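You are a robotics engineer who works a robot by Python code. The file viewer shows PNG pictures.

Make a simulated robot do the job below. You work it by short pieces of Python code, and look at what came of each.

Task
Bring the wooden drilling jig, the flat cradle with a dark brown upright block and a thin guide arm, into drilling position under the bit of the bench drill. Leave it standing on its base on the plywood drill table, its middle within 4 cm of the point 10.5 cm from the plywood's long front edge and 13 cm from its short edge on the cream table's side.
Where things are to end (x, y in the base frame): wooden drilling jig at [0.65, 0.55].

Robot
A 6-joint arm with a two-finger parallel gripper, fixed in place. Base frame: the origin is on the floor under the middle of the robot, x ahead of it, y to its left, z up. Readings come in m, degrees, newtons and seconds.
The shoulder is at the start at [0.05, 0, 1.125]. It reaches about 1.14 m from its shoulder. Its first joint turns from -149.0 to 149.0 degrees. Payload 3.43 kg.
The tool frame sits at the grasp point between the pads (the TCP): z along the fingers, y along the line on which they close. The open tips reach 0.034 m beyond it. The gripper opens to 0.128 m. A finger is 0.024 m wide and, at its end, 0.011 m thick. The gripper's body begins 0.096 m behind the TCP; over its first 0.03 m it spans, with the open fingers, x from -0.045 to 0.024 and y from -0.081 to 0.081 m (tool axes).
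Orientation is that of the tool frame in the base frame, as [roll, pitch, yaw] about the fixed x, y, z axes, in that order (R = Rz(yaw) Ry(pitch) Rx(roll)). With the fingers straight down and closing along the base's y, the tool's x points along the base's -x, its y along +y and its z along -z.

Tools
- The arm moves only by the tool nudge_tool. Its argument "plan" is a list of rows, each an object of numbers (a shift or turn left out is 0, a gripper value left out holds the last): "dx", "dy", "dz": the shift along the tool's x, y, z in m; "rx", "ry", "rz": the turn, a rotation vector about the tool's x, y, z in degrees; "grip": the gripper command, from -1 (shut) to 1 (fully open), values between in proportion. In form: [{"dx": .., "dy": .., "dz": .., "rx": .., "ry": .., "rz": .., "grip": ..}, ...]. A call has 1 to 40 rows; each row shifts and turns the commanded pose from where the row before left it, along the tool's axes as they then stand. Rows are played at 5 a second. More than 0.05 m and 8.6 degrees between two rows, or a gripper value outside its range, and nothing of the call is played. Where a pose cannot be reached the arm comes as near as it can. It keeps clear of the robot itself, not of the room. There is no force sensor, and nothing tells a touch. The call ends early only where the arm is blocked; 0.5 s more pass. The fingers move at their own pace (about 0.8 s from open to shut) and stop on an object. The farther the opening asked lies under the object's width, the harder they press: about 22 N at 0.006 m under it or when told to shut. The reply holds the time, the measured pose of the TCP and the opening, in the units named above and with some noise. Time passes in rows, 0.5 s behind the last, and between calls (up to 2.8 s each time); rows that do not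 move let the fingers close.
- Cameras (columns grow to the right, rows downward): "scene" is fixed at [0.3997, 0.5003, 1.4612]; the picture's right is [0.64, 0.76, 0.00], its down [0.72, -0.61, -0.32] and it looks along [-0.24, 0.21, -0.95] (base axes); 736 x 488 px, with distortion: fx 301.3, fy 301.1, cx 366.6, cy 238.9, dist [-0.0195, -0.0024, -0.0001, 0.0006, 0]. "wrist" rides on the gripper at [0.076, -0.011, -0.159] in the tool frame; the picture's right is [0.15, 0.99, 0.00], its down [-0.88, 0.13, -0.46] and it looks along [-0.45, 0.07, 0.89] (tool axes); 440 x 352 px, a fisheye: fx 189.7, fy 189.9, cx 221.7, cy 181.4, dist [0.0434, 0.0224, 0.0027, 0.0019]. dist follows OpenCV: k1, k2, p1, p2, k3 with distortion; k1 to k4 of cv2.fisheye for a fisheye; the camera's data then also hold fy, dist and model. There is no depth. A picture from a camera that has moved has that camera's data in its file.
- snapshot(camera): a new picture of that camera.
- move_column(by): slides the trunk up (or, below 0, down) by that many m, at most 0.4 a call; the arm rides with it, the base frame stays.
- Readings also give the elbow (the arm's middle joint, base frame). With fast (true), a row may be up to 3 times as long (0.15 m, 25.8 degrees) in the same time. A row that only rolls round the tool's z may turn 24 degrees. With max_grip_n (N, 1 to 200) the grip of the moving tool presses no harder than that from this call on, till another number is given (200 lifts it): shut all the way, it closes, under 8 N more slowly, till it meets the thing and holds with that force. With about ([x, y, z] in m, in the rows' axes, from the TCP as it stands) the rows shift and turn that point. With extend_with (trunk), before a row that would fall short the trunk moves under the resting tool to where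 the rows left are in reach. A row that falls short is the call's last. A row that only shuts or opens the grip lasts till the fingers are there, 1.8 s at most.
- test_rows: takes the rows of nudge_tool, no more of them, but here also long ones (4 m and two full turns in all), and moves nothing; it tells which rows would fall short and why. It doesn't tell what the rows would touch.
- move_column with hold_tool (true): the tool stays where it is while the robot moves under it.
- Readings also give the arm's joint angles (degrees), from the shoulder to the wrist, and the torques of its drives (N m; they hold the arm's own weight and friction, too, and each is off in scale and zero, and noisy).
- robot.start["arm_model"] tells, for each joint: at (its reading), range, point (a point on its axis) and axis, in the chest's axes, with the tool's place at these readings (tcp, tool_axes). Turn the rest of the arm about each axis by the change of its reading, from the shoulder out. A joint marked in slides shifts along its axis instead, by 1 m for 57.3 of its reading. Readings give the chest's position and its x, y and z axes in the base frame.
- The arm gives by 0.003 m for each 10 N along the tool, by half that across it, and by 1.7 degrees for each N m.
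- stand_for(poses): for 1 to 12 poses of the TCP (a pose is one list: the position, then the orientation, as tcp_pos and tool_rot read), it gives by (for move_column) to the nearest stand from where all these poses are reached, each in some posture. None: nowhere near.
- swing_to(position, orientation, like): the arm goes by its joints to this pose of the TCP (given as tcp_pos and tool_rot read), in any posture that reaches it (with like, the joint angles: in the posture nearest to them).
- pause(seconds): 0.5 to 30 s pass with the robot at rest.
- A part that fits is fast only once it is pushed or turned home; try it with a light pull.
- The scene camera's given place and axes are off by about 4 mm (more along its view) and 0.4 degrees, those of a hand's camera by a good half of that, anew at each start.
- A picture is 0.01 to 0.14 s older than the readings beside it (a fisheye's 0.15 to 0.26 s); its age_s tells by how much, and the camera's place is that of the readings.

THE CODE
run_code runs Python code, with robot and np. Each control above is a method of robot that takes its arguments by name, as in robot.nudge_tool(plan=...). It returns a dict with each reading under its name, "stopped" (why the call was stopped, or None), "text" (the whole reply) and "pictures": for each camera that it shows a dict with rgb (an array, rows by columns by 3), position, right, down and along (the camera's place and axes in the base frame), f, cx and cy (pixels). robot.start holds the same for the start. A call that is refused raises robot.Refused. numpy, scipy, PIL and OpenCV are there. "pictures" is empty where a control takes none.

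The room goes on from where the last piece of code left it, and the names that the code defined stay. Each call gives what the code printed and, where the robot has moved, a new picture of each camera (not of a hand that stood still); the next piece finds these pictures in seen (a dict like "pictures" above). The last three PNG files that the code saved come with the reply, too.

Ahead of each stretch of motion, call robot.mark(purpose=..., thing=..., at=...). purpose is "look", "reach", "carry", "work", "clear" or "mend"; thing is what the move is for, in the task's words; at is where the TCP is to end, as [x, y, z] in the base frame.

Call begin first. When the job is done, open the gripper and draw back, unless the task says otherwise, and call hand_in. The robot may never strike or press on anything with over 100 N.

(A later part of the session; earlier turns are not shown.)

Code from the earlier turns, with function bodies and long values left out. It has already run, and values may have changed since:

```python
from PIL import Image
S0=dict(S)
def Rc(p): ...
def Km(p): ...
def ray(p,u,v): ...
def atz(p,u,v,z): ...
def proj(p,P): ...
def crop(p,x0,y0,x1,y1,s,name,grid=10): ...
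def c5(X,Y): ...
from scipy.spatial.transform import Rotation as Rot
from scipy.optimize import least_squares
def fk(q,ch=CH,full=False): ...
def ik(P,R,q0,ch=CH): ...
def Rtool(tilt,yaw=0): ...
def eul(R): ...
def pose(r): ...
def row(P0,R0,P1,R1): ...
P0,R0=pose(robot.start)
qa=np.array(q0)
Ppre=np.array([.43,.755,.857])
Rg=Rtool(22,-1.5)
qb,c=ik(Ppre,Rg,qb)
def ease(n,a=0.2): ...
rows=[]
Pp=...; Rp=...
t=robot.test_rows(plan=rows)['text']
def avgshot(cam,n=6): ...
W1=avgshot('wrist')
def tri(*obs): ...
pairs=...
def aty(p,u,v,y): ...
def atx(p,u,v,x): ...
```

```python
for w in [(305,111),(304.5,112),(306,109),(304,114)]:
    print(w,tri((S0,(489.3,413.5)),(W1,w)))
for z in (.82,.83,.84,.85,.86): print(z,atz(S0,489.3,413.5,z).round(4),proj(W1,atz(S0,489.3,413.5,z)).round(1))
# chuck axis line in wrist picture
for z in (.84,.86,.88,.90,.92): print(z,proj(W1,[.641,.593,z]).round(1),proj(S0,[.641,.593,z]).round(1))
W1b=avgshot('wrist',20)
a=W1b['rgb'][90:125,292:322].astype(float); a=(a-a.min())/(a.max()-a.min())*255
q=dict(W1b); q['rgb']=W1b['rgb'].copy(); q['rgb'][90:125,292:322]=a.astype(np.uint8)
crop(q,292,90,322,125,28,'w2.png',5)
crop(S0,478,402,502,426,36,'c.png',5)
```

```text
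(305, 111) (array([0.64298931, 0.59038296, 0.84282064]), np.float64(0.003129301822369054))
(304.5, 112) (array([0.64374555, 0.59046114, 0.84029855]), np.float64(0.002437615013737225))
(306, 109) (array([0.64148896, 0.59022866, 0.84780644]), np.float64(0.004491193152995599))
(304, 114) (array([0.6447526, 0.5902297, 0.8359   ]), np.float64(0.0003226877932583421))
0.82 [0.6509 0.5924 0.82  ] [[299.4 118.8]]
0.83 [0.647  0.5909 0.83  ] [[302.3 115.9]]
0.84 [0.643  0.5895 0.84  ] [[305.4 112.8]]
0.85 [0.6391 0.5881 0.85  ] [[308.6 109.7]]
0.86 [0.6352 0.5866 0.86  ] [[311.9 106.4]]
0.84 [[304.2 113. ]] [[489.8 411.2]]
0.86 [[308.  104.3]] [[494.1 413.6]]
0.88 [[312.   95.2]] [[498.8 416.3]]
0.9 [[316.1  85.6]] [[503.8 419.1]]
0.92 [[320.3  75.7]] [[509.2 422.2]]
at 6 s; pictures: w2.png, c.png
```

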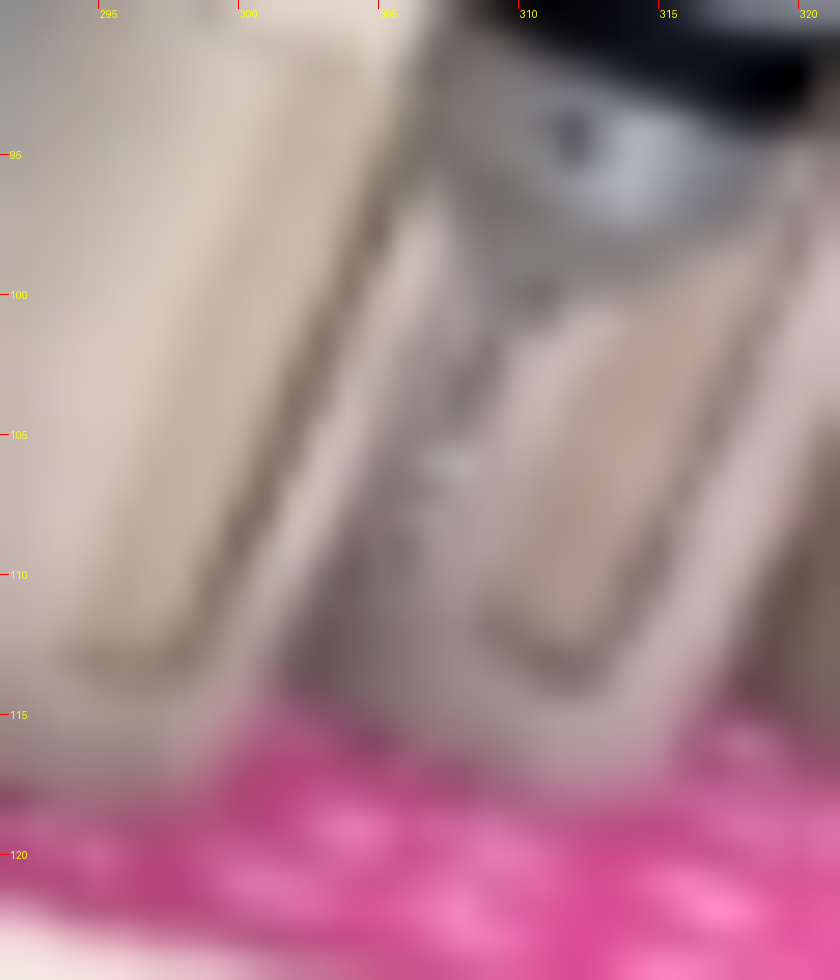

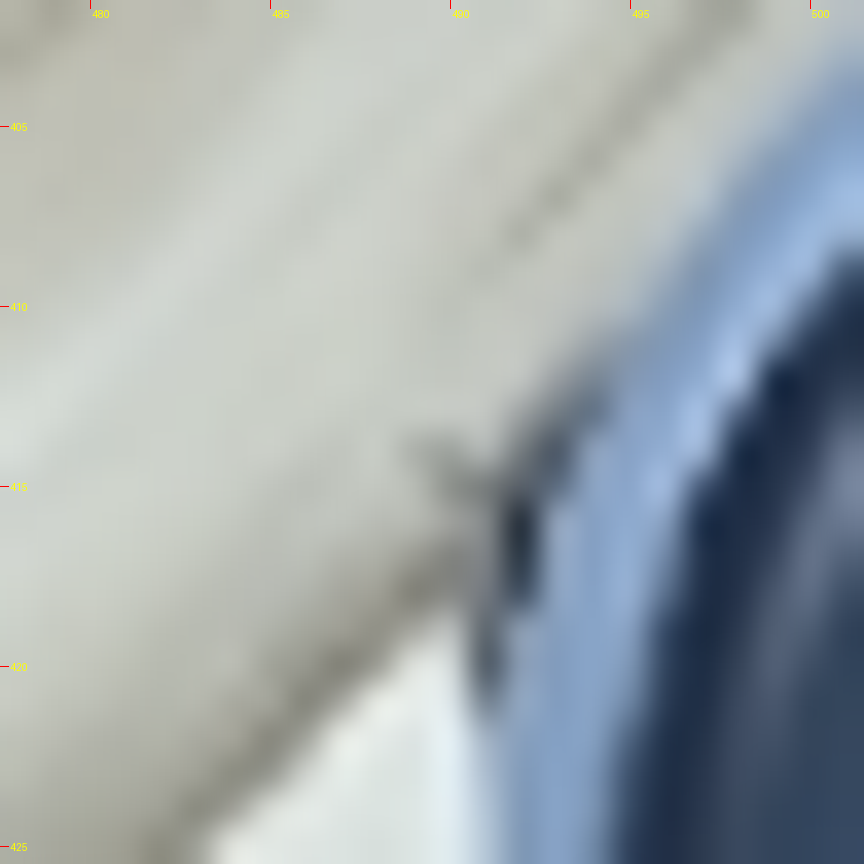

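```python
Pc,Rcmd=Ppre.copy(),Rg.copy()
def play(path,grips=None,**kw):
    global Pc,Rcmd
    rows=[];Pp,Rp=Pc,Rcmd
    for i,(P,R) in enumerate(path):
        w=row(Pp,Rp,P,R)
        if grips is not None and grips[i] is not None: w['grip']=grips[i]
        rows.append(w); Pp,Rp=np.array(P,float),R
    r=robot.nudge_tool(plan=rows,**kw); Pc,Rcmd=Pp,Rp
    print(r['text']); print('stopped',r['stopped'],'err',(pose(r)[0]-Pc).round(4),Rot.from_matrix(pose(r)[1]@Rcmd.T).as_rotvec(degrees=True).round(2))
    return r
Pg=np.array([.564,.753,.803])
robot.mark(purpose='reach',thing='wooden drilling jig',at=Pg.tolist())
r=play([(Ppre+(Pg-Ppre)*s,Rg) for s in ease(10,.35)])
W2=avgshot('wrist'); S2=avgshot('scene',4)
crop(W2,110,40,400,240,4,'w.png',10)
crop(S2,420,250,600,420,6,'c.png',10)
```

```text
time: 8.6
tcp_pos: [0.5613, 0.752, 0.801]
tool_rot: [179.6, -67.9, -1.2]
gripper_width: 0.1279
joint angles: [-69.5, 74.0, 0.0, 18.4, -72.3, -66.8, -81.6]
joint torques: [-1.5, 26.1, -1.05, -8.54, -1.23, -0.17, 0.26]
elbow: [0.2989, 0.6694, 0.9222]
joints allow a turn about the tool's z of: [250.0, -90.0]
trunk travel left (down, up): [-0.6, 0.11]
chest position: [0.0004, 0.0005, 1.1262]
chest axes: [[1.0, -0.0001, 0.0001], [0.0001, 1.0, -0.0001], [-0.0001, 0.0001, 1.0]]
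stopped None err [-0.0027 -0.001  -0.002 ] [-0.15  0.1  -0.07]
at 9 s; pictures: scene, wrist, w.png, c.png
```

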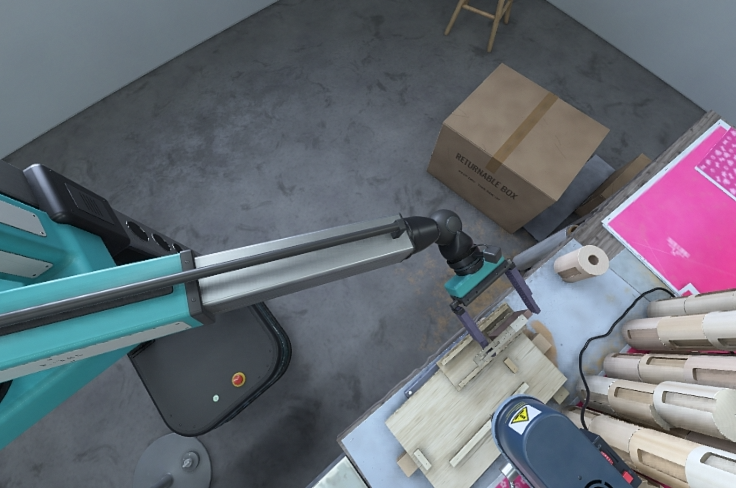

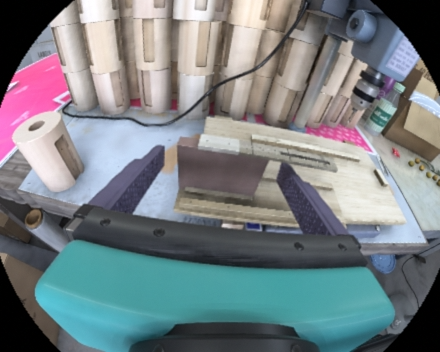

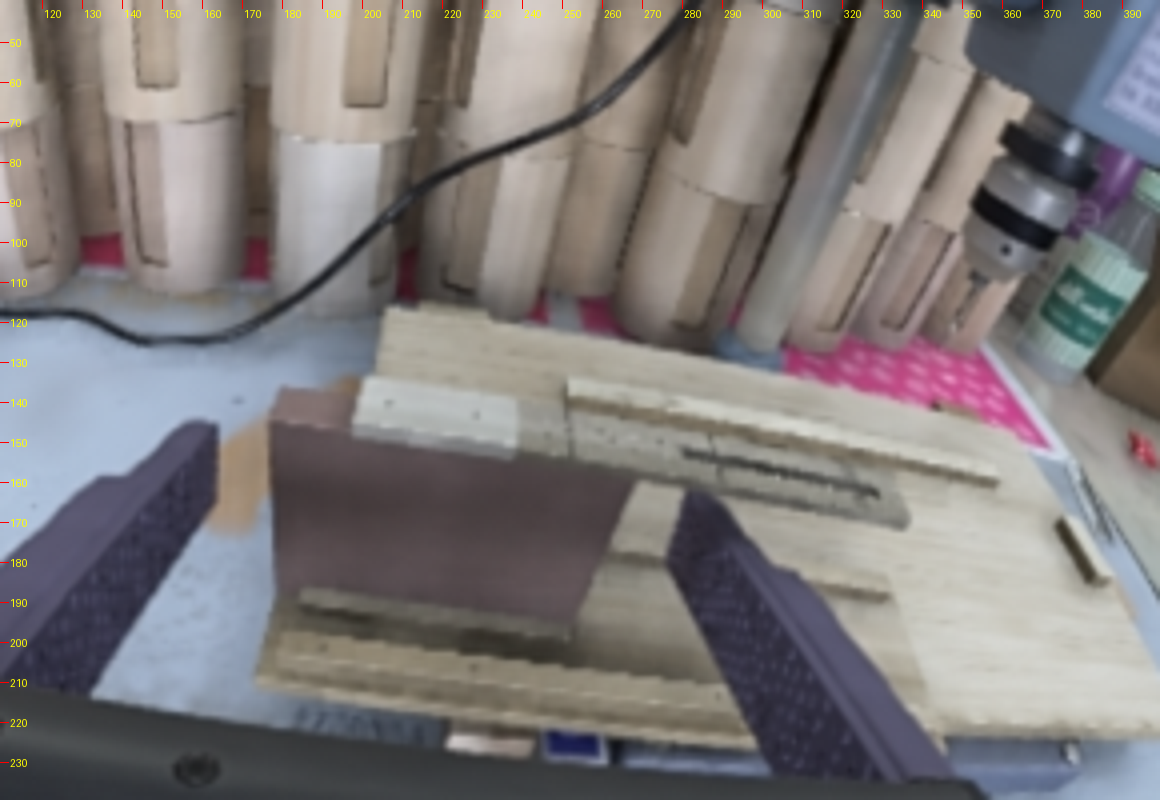

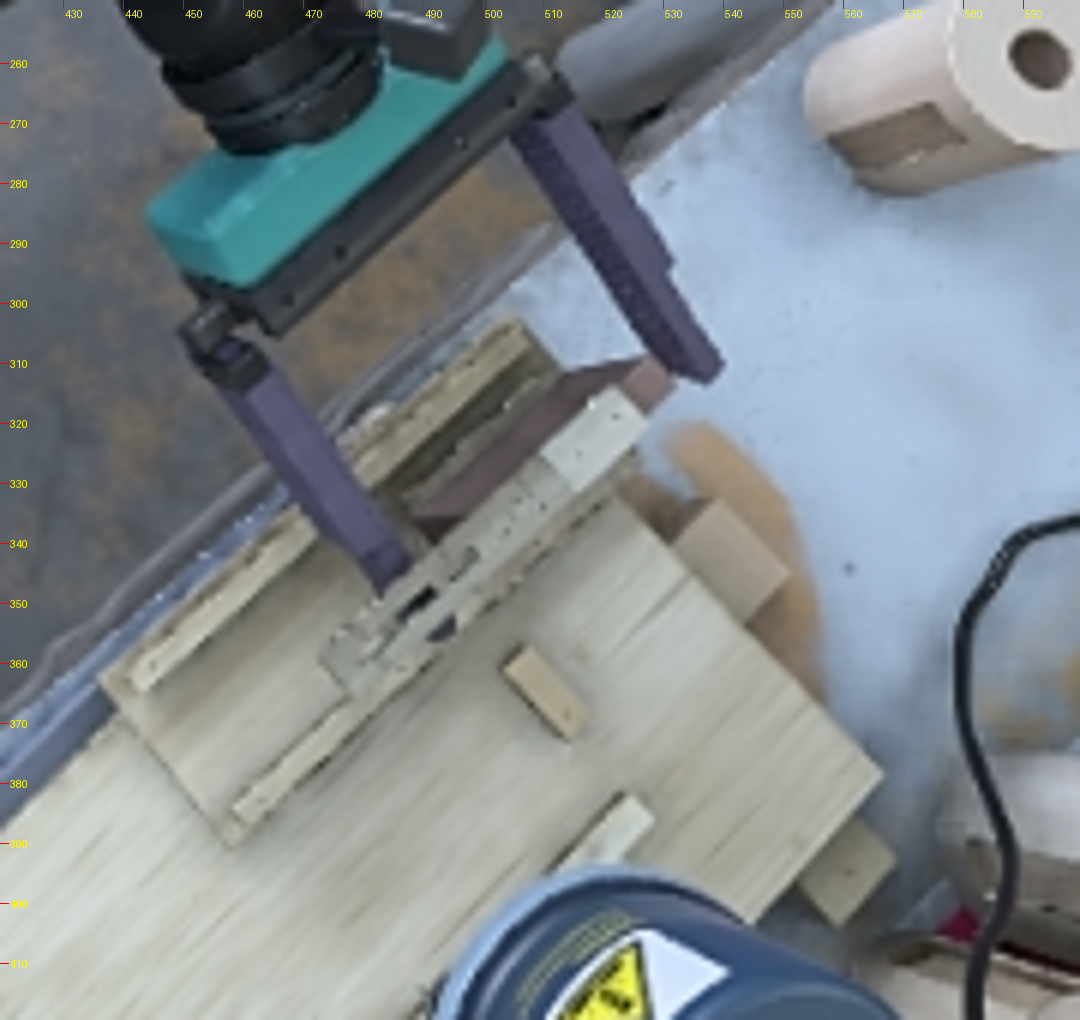

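```python
print({a:b for a,b in W2.items() if a!='rgb'})
for k,o in {
'bit':[(S0,(489.0,413.4)),(W2,(349,122.5)),(W1,(305.3,111))],
'bit2':[(S0,(489.0,413.4)),(W2,(349,122.5))],
'chuck hole':[(W2,(361,102)),(W1,(312,94.3))],
'white top back +y':[(S0,(527.5,320)),(W2,(200,133.5)),(W1,(208.5,116))],
'white nail1':[(S0,(522,318.7)),(W2,(206.7,140.2))],
'white nail2':[(S0,(516,325)),(W2,(228.5,143))],
'blk top front +y':[(S0,(527.5,309)),(W2,(177,144.5)),(W1,(194.7,121.5))],
'blk top -y':[(W2,(268,159.5)),(W1,(247.5,129))],
'arm tip front':[(S0,(472.5,359.5)),(W2,(336.5,171))],
'ply BR':[(S0,(566.7,378.7)),(W2,(206,116)),(W1,(209.3,109))],
'jigC':[(S0,(504,301.5)),(W2,(173,210))],
'fence +y front':[(S0,(524,382)),(W2,(251.5,138))],
'fence +y back':[(S0,(528.3,386)),(W2,(251,134))],
'fence -y front':[(S0,(449.3,462)),(W2,(359,159))],
'lstop front':[(S0,(418,449)),(W2,(383.5,183.5))],
}.items():
    X,e=tri(*o); print(k,X.round(4),round(e,4))
crop(W2,330,85,380,135,18,'w2.png',5)
```

```text
{'position': array([0.4435, 0.7657, 0.931 ]), 'right': array([ 0.0291, -0.9902,  0.1368]), 'down': array([-0.7571, -0.1112, -0.6438]), 'along': array([ 0.6527, -0.0849, -0.7528]), 'f': 189.7, 'cx': 221.7, 'cy': 181.4, 'fy': 189.9, 'dist': array([0.0434, 0.0224, 0.0027, 0.0019]), 'model': 'fisheye', 'age_s': 0.22}
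bit [0.6428 0.5904 0.8441] 0.0048
bit2 [0.6425 0.5899 0.8445] 0.0041
chuck hole [0.6453 0.5908 0.8783] 0.0037
white top back +y [0.5815 0.7756 0.8312] 0.0023
white nail1 [0.5718 0.7684 0.8331] 0.0007
white nail2 [0.5723 0.7498 0.8326] 0.0007
blk top front +y [0.5686 0.7949 0.8259] 0.0037
blk top -y [0.5705 0.7114 0.8224] 0.001
arm tip front [0.5638 0.6377 0.825 ] 0.0041
ply BR [0.7391 0.7789 0.759 ] 0.0031
jigC [0.5375 0.7932 0.7714] 0.0024
fence +y front [0.6811 0.7021 0.7645] 0.0035
fence +y back [0.6916 0.7025 0.765 ] 0.0024
fence -y front [0.6853 0.4784 0.7594] 0.0065
lstop front [0.6281 0.4458 0.7593] 0.0057
at 9 s; pictures: w2.png
```

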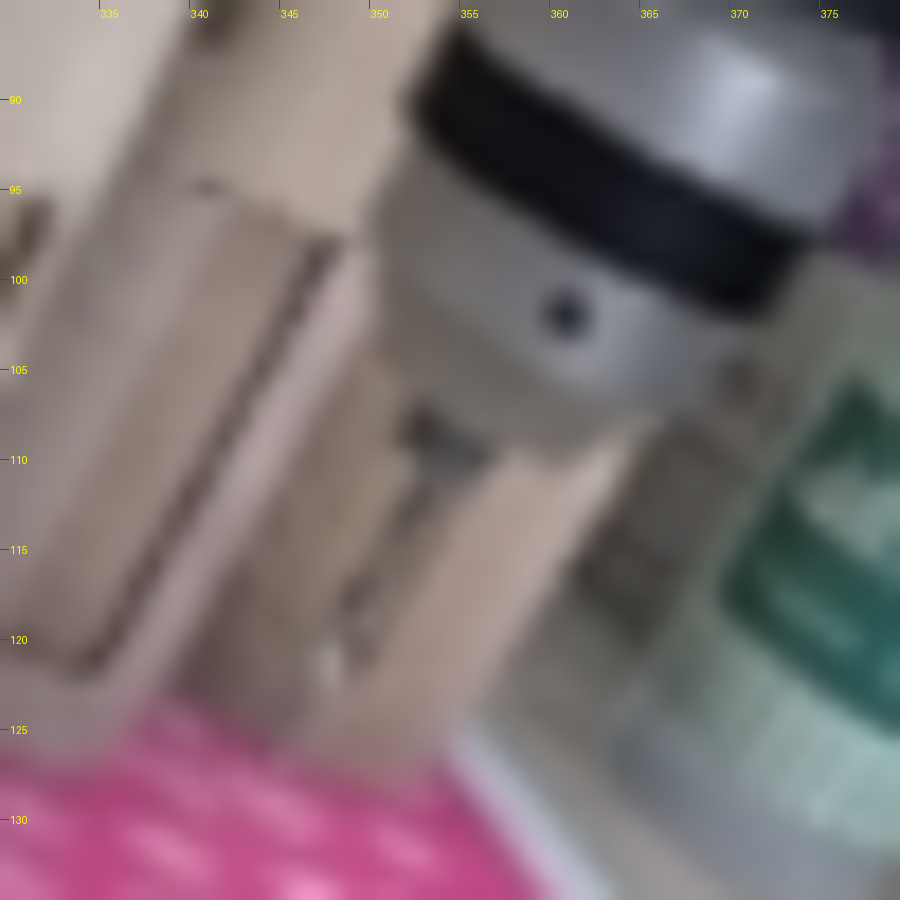

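```python
r=robot.nudge_tool(plan=[dict(grip=-1)]); print(r['gripper_width'],r['tcp_pos'])
if 0.075<r['gripper_width']<0.095:
    robot.mark(purpose='carry',thing='wooden drilling jig',at=[.637,.624,.802])
    r=play([(Pg+np.array([0,0,.0025]),Rg),(Pg+np.array([0,0,.005]),Rg)])
W3=avgshot('wrist'); S3=avgshot('scene',4)
crop(W3,110,40,400,240,4,'w.png',10)
crop(S3,420,250,600,420,6,'c.png',10)
```

```text
0.0866 [0.5609, 0.7522, 0.801]
time: 10.9
tcp_pos: [0.5614, 0.7514, 0.8052]
tool_rot: [179.8, -67.9, -1.2]
gripper_width: 0.0866
joint angles: [-69.4, 74.4, 0.0, 18.4, -72.1, -66.8, -81.9]
joint torques: [-1.48, 28.12, -0.96, -7.93, -1.39, -0.32, 0.16]
elbow: [0.299, 0.667, 0.9228]
joints allow a turn about the tool's z of: [250.0, -90.0]
trunk travel left (down, up): [-0.6, 0.11]
chest position: [0.0004, 0.0005, 1.1262]
chest axes: [[1.0, -0.0001, 0.0001], [0.0001, 1.0, -0.0001], [-0.0001, 0.0001, 1.0]]
stopped None err [-0.0026 -0.0016 -0.0028] [-0.07  0.1   0.11]
at 11 s; pictures: scene, wrist, w.png, c.png
```

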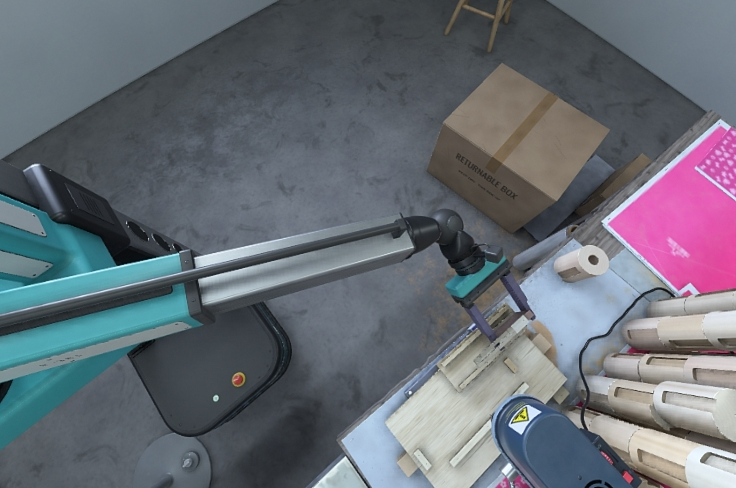

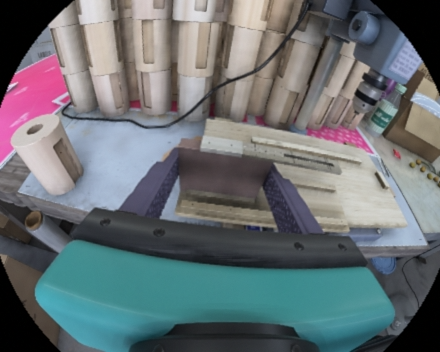

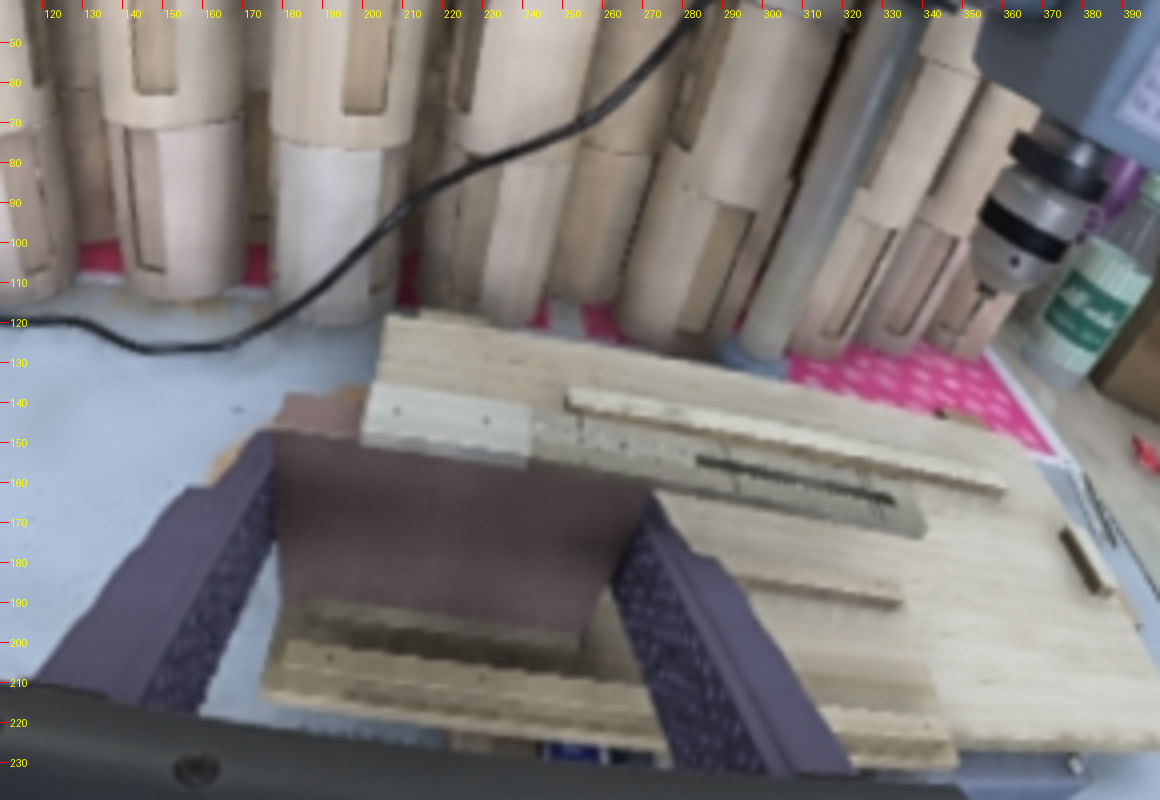

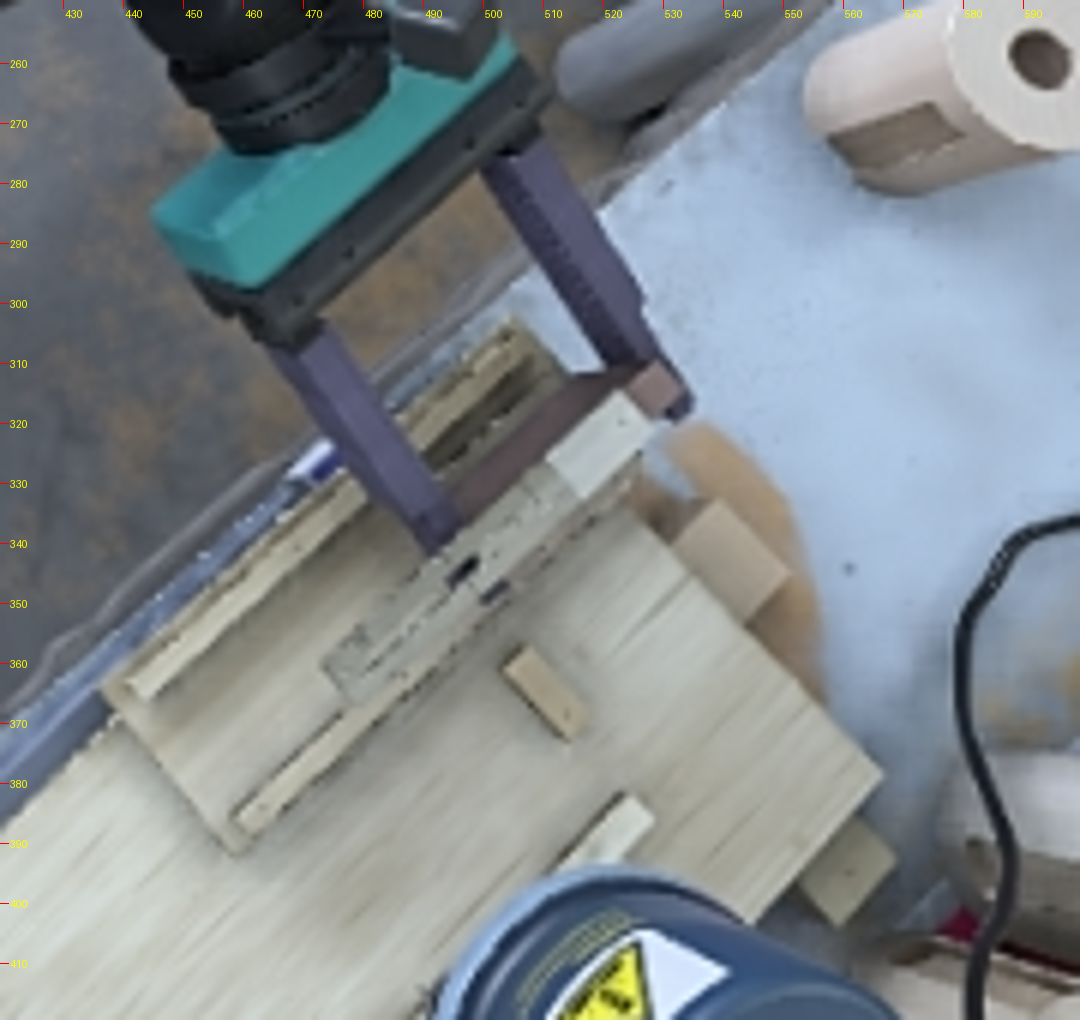

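```python
Ps=Pc.copy()
pts=[np.array([0,-y,0]) for y in np.linspace(0,.085,30)]
b0,b1,b2=np.array([0,-.085,0]),np.array([0,-.127,0]),np.array([.04,-.127,0])
pts+=[(1-t)**2*b0+2*t*(1-t)*b1+t*t*b2 for t in np.linspace(0,1,30)[1:]]
pts=np.array(pts); L=np.r_[0,np.cumsum(np.linalg.norm(np.diff(pts,axis=0),axis=1))]; L/=L[-1]
path=[(Ps+np.array([np.interp(s,L,pts[:,i]) for i in range(3)]),Rtool(22,-1.5+1.8*s)) for s in ease(14,.3)]
r=play(path)
W4=avgshot('wrist'); S4=avgshot('scene',4)
crop(W4,130,40,400,240,4,'w.png',10)
crop(S4,380,310,560,488,6,'c.png',10)
```

```text
time: 14.1
tcp_pos: [0.6041, 0.6243, 0.8054]
tool_rot: [179.7, -68.2, 0.4]
gripper_width: 0.0866
joint angles: [-62.4, 72.1, 0.0, 12.6, -74.9, -58.3, -82.0]
joint torques: [-1.31, 24.82, -1.0, -9.13, -1.36, -0.27, 0.22]
elbow: [0.3306, 0.5388, 0.9278]
joints allow a turn about the tool's z of: [250.0, -90.0]
trunk travel left (down, up): [-0.6, 0.11]
chest position: [0.0004, 0.0005, 1.1262]
chest axes: [[1.0, -0.0001, 0.0], [0.0001, 1.0, -0.0001], [0.0, 0.0001, 1.0]]
stopped None err [ 0.0001 -0.0017 -0.0026] [-0.11 -0.2  -0.18]
at 14 s; pictures: scene, wrist, w.png, c.png
```

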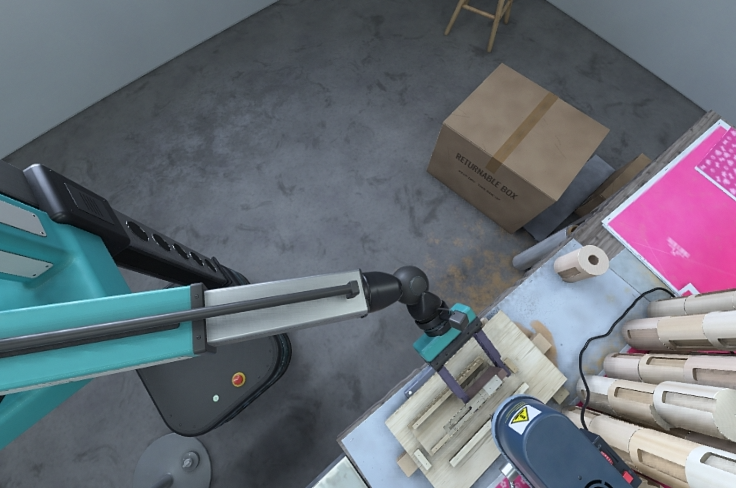

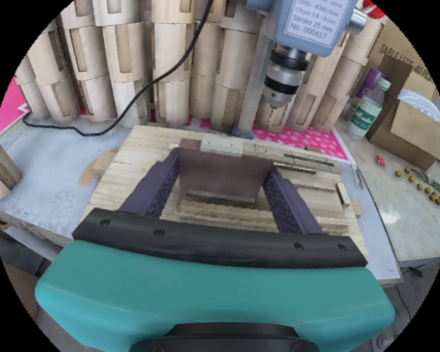

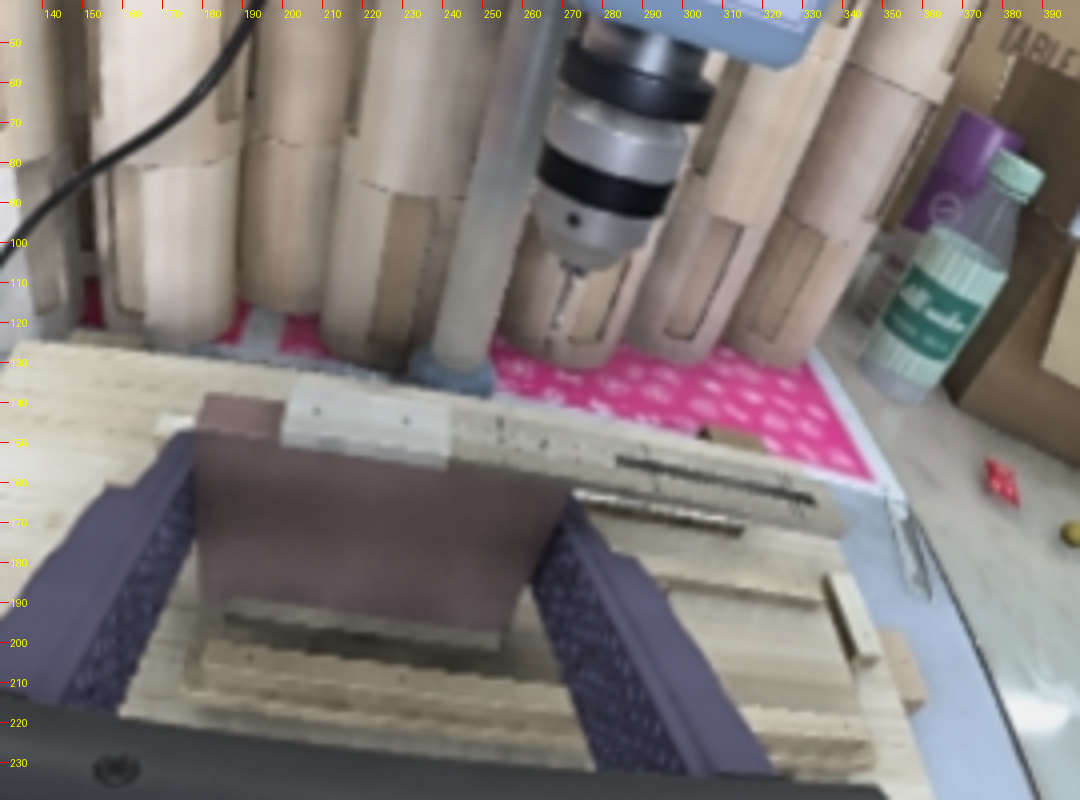

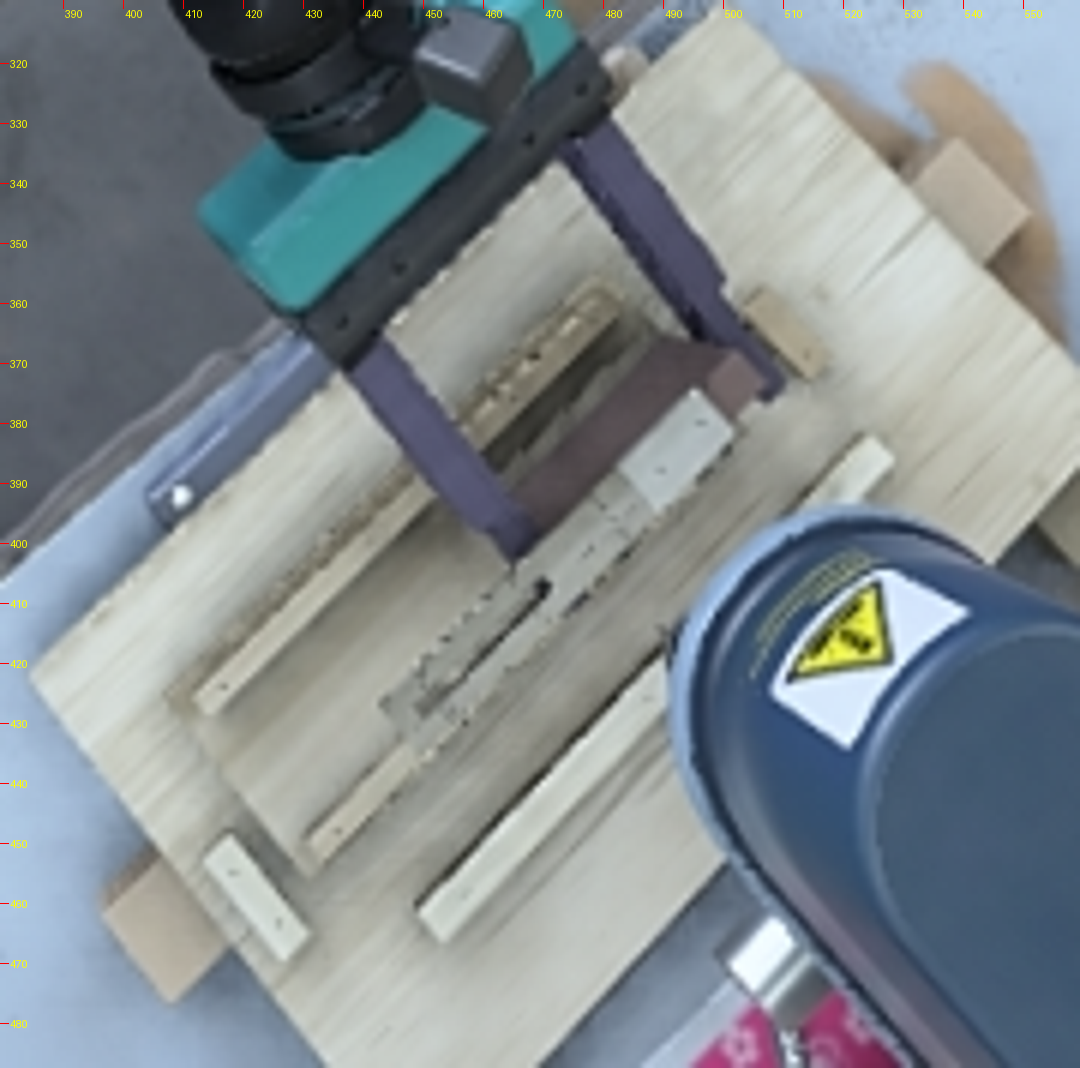

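```python
for k,o in {
'bit':[(S0,(489.0,413.4)),(W4,(267,126))],
'bit w':[(W2,(348,122.5)),(W4,(267,126))],
'chuck hole':[(W2,(361,102)),(W4,(272.8,94.3))],
'white nail1':[(S4,(496.2,379.8)),(W4,(208.7,142.2))],
'white nail2':[(S4,(489.7,387.6)),(W4,(231,144.5))],
'slot +y':[(S4,(470,407.3)),(W4,(284,154.5))],
'slot -y':[(S4,(449.3,427.8)),(W4,(332.5,164.5))],
'arm hole':[(S4,(477.5,401)),(W4,(265,150.5))],
'front rail nail':[(S4,(416.7,423.7)),(W4,(341.5,220.5))],
}.items():
    X,e=tri(*o); print(k,X.round(4),round(e,4))
for k,v in dict(A=(406.5,425),B=(430.5,455.5),C=(477.5,355.5),fence=(448.5,460.5),fence2=(524,381.7),stop=(417.7,448.3),stop2=(431,465),FL=(384.5,422.3),FR=(500.5,309)).items(): print(k,atz(S4,*v,.762).round(4))
crop(W4,245,95,295,160,15,'w2.png',5)
```

```text
bit [0.6392 0.5874 0.8474] 0.0017
bit w [0.6554 0.5822 0.8388] 0.0021
chuck hole [0.6474 0.5883 0.876 ] 0.0002
white nail1 [0.6125 0.6399 0.8383] 0.0039
white nail2 [0.6134 0.6207 0.8387] 0.0035
slot +y [0.614  0.5702 0.8362] 0.0002
slot -y [0.613  0.5173 0.8364] 0.0
arm hole [0.6157 0.5883 0.8358] 0.0008
front rail nail [0.5859 0.4747 0.7791] 0.0016
A [0.5781 0.4562 0.762 ]
B [0.6489 0.4563 0.762 ]
C [0.5795 0.6643 0.762 ]
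fence [0.6783 0.4775 0.762 ]
fence2 [0.6805 0.7017 0.762 ]
stop [0.6232 0.4454 0.762 ]
stop2 [0.6614 0.4458 0.762 ]
FL [0.5454 0.4252 0.762 ]
FR [0.5449 0.7772 0.762 ]
at 14 s; pictures: w2.png
```

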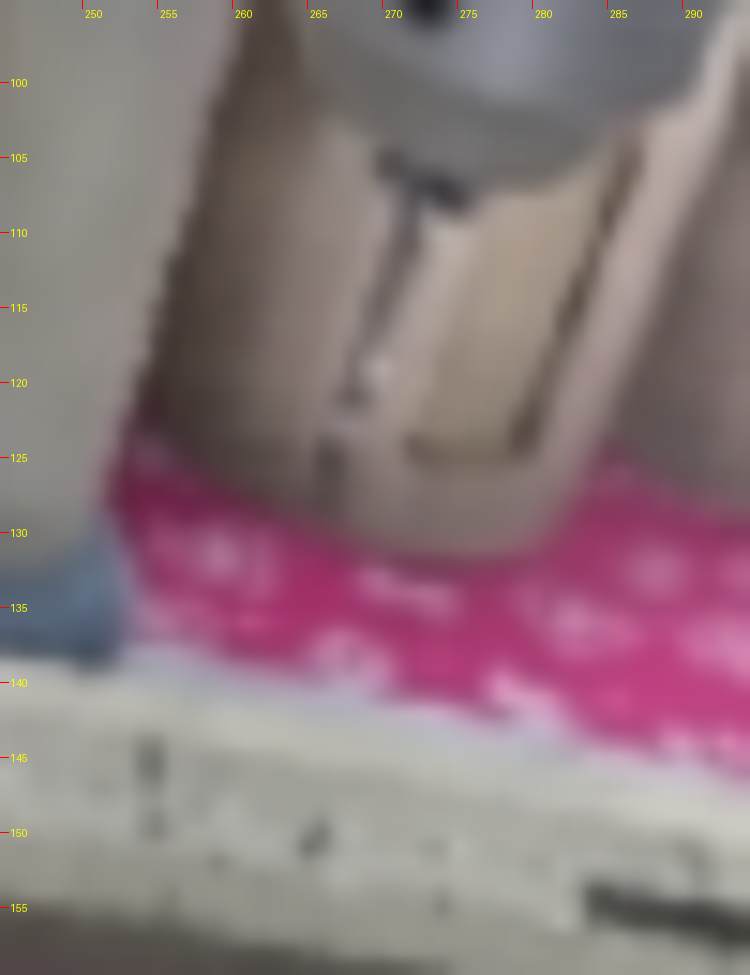

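```python
W4b=avgshot('wrist',24)
def enh(p,x0,y0,x1,y1,s,name):
    a=p['rgb'][y0:y1,x0:x1].astype(float); lo,hi=np.percentile(a,1),np.percentile(a,99); a=np.clip((a-lo)/(hi-lo),0,1)*255
    q=dict(p); q['rgb']=p['rgb'].copy(); q['rgb'][y0:y1,x0:x1]=a.astype(np.uint8); return crop(q,x0,y0,x1,y1,s,name,5)
a=enh(W4b,252,102,284,140,22,'t.png'); b=enh(W2,334,100,366,138,22,'t.png'); c=enh(W3,334,100,366,138,22,'t.png')
im=Image.new('RGB',(a.width*3,a.height)); im.paste(a,(0,0)); im.paste(b,(a.width,0)); im.paste(c,(2*a.width,0)); im.save('t.png')
```

```text
at 14 s; pictures: none, as the robot has not moved
```

View /workdir/runs/start0/t.png

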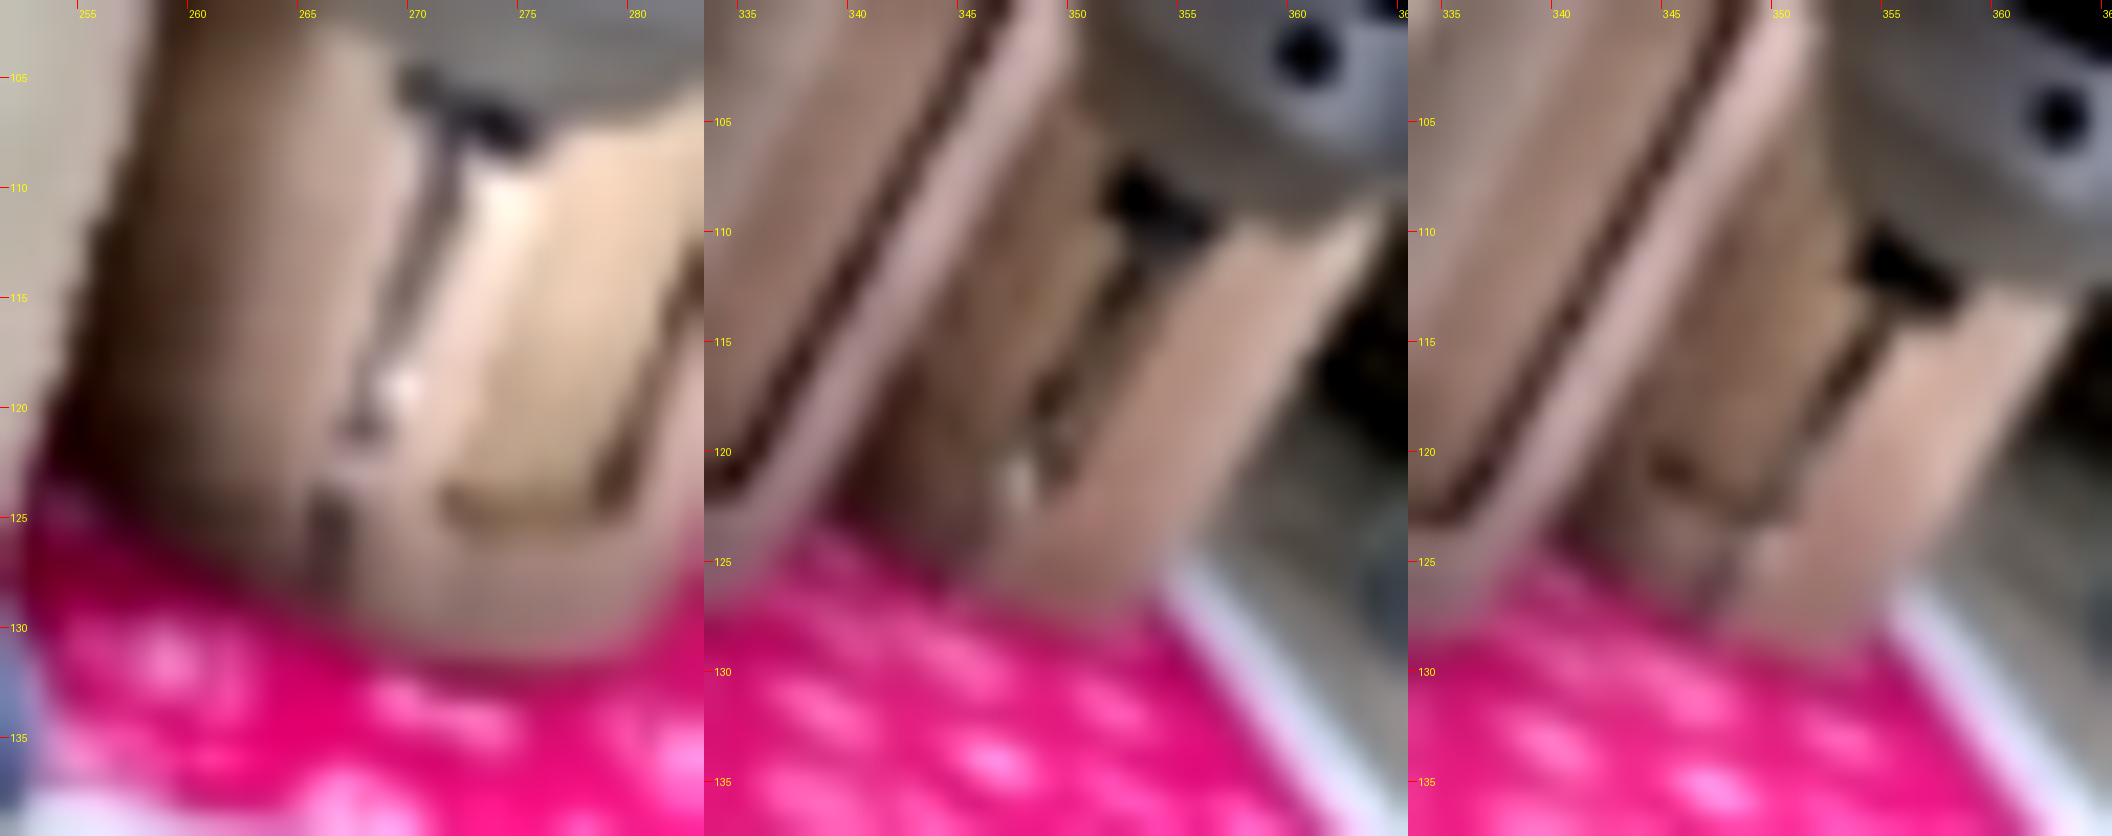

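```python
cams=dict(S=S0,W1=W1,W2=W2,W3=W3,W4=W4b)
obs={
'tip':dict(W2=(345.5,126),W3=(347.2,128.5),W4=(266.0,129)),
'jaw':dict(W1=(310,100.5),W2=(354.3,109.3),W3=(356.2,112.2),W4=(272.6,106.6)),
'chuckhole':dict(W1=(312,94.3),W2=(361,102),W3=(363.1,104.9),W4=(272.8,94.3)),
'plyBR':dict(S=(566.7,378.7),W1=(209.3,109),W2=(206,116),W3=(206,118),W4=(134,124.3)),
'plyFL':dict(S=(384.5,422.3),W1=(362,182.5)),
'bolt':dict(S=(409.5,392),W1=(336.5,184.5),W2=(377,227),W3=(378.5,230.5)),
'cyl':dict(S=(593,259.5),W1=(94,111),W2=(36,126),W3=(34.5,128.5)),
'n1':dict(S=(522,318.7),W2=(206.7,140.2)),
'n2':dict(S=(516,325),W2=(228.5,143)),
'blk':dict(S=(527.5,309),W1=(194.7,121.5),W2=(177,144.5)),
'wtb':dict(S=(527.5,320),W2=(200,133.5),W1=(208.5,116)),
'n1b':dict(S=(496.2,379.8),W4=(208.7,142.2)),
'n2b':dict(S=(489.7,387.6),W4=(231,144.5)),
'slot+':dict(S=(470,407.3),W4=(284,154.5)),
'slot-':dict(S=(449.3,427.8),W4=(332.5,164.5)),
'hole':dict(S=(477.5,401),W4=(265.5,150.3)),
'railnail':dict(S=(416.7,423.7),W4=(341.5,220.5)),
'fenceend':dict(S=(452,465),W1=(326,137.5),W2=(359,158.5),W4=(315,170)),
}
names=list(obs); X0=np.array([tri(*[(cams[c],uv) for c,uv in obs[n].items()])[0] for n in names])
def adj(p,d):
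    q=dict(p); R=Rc(p); q['position']=np.array(p['position'])+R@d[:3]; R2=R@Rot.from_rotvec(d[3:6]).as_matrix()
    q['right'],q['down'],q['along']=R2.T; return q
def camsof(x):
    return {c:(adj(p,x[:6]) if c=='S' else adj(p,x[6:12]+x[12+6*(int(c[1])-1):18+6*(int(c[1])-1)])) for c,p in cams.items()}
def res(x):
    C=camsof(x); X=x[36:].reshape(-1,3); r=[]
    for n,P in zip(names,X):
        for c,uv in obs[n].items(): r+=list((proj(C[c],P)[0]-uv)/0.6)
    r+=list(x[:3]/[.004,.004,.006])+list(x[3:6]/np.radians(.4))+list(x[6:9]/.0025)+list(x[9:12]/np.radians(.25))
    for i in range(4): r+=list(x[12+6*i:15+6*i]/.0004)+list(x[15+6*i:18+6*i]/np.radians(.1))
    return np.array(r)
s=least_squares(res,np.r_[np.zeros(36),X0.ravel()],loss='soft_l1',x_scale=.001)
print(s.cost,s.x[:12].round(4))
X=s.x[36:].reshape(-1,3); CA=camsof(s.x)
for n,P in zip(names,X): print(n,P.round(4),{c:(proj(CA[c],P)[0]-uv).round(1).tolist() for c,uv in obs[n].items()})
print('tip in scene',proj(CA['S'],X[0]))
cov=np.linalg.inv(s.jac.T@s.jac); i=36+2; j=36+3*names.index('hole')+2
print('clear',X[0,2]-X[names.index('hole'),2],np.sqrt(cov[i,i]+cov[j,j]-2*cov[i,j]))
```

```text
30.106536146088338 [-0.0022  0.0026 -0.0042 -0.0006  0.0046  0.0043 -0.0011  0.0001  0.0001
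 -0.0014  0.0022  0.002 ]
tip [0.6508 0.5838 0.8362] {'W2': [0.4, -0.2], 'W3': [-0.4, -0.1], 'W4': [0.0, 0.2]}
jaw [0.6512 0.5847 0.8626] {'W1': [-0.1, -0.0], 'W2': [0.4, 0.3], 'W3': [-0.4, 0.1], 'W4': [0.0, -0.3]}
chuckhole [0.6398 0.5913 0.8788] {'W1': [0.1, 0.6], 'W2': [0.5, -0.1], 'W3': [-0.5, -0.2], 'W4': [-0.0, -0.0]}
plyBR [0.7484 0.7782 0.7534] {'S': [0.4, -0.4], 'W1': [0.2, 0.1], 'W2': [-0.2, 0.0], 'W3': [0.2, -0.1], 'W4': [0.2, 0.1]}
plyFL [0.5518 0.4211 0.7536] {'S': [0.6, 0.1], 'W1': [0.4, 0.5]}
bolt [0.5448 0.4989 0.7448] {'S': [0.2, 0.3], 'W1': [-0.7, -0.0], 'W2': [0.9, 0.5], 'W3': [-0.2, -0.1]}
cyl [0.6042 0.998  0.8127] {'S': [-0.0, -0.0], 'W1': [-0.1, -0.3], 'W2': [-0.6, -0.1], 'W3': [1.0, 0.3]}
n1 [0.5792 0.7688 0.827 ] {'S': [0.2, -0.1], 'W2': [0.1, 0.1]}
n2 [0.5791 0.749  0.8271] {'S': [-0.2, 0.1], 'W2': [-0.1, -0.1]}
blk [0.5759 0.7957 0.8206] {'S': [0.2, 0.0], 'W1': [0.4, -0.4], 'W2': [-0.2, 0.3]}
wtb [0.5887 0.7758 0.8264] {'S': [0.2, -0.0], 'W2': [0.2, 0.4], 'W1': [-0.2, -0.6]}
n1b [0.6205 0.6394 0.8314] {'S': [-0.3, 0.2], 'W4': [-0.2, -0.1]}
n2b [0.6212 0.6193 0.832 ] {'S': [-0.5, 0.2], 'W4': [-0.2, -0.1]}
slot+ [0.621  0.5675 0.8305] {'S': [0.2, -0.0], 'W4': [0.1, 0.1]}
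slot- [0.6187 0.5131 0.8319] {'S': [-0.2, -0.0], 'W4': [-0.1, -0.1]}
hole [0.6229 0.586  0.8303] {'S': [0.1, -0.0], 'W4': [0.0, 0.0]}
railnail [0.5905 0.4699 0.7734] {'S': [-0.2, -0.1], 'W4': [-0.1, -0.1]}
fenceend [0.693  0.4709 0.7579] {'S': [-1.3, -0.1], 'W1': [-0.1, 1.4], 'W2': [-0.1, -0.4], 'W4': [-0.0, -0.8]}
tip in scene [[488.85538963 414.96921505]]
clear 0.005920626703624365 0.0022175280527332777
at 14 s; pictures: none, as the robot has not moved
```

```python
for k,(v,z) in dict(B=((430.5,455.5),.761),fence=((448.5,460.5),.754),fencetop=((449.3,461.5),.762),fence2=((524,381.7),.762),A=((406.5,425),.761)).items(): print(k,atz(CA['S'],*v,z).round(4))
Ps=Pc.copy()
off=[(.003,-.0015),(.007,-.003),(.012,-.003),(.017,-.003),(.0215,-.003),(.0245,-.0035),(.026,-.0045),(.026,-.0052)]
r=play([(Ps+np.array([a,0,b]),Rcmd) for a,b in off])
W5=avgshot('wrist'); S5=avgshot('scene',4)
crop(W5,130,40,400,240,4,'w.png',10)
crop(S5,380,310,560,488,6,'c.png',10)
```

```text
B [0.6536 0.4518 0.761 ]
fence [0.6862 0.4728 0.754 ]
fencetop [0.6853 0.473  0.762 ]
fence2 [0.6866 0.6986 0.762 ]
A [0.5822 0.4522 0.761 ]
time: 16.0
tcp_pos: [0.629, 0.626, 0.8]
tool_rot: [179.7, -68.1, 0.6]
gripper_width: 0.0866
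joint angles: [-60.7, 72.0, 0.0, 13.4, -75.1, -56.7, -82.5]
joint torques: [-1.2, 25.14, -1.03, -9.43, -1.19, -0.24, 0.23]
elbow: [0.3566, 0.5445, 0.9252]
joints allow a turn about the tool's z of: [250.0, -90.0]
trunk travel left (down, up): [-0.6, 0.11]
chest position: [0.0004, 0.0005, 1.1263]
chest axes: [[1.0, -0.0001, 0.0001], [0.0001, 1.0, -0.0001], [-0.0001, 0.0001, 1.0]]
stopped None err [-0.001   0.     -0.0028] [-0.11 -0.1   0.02]
at 16 s; pictures: scene, wrist, w.png, c.png
```

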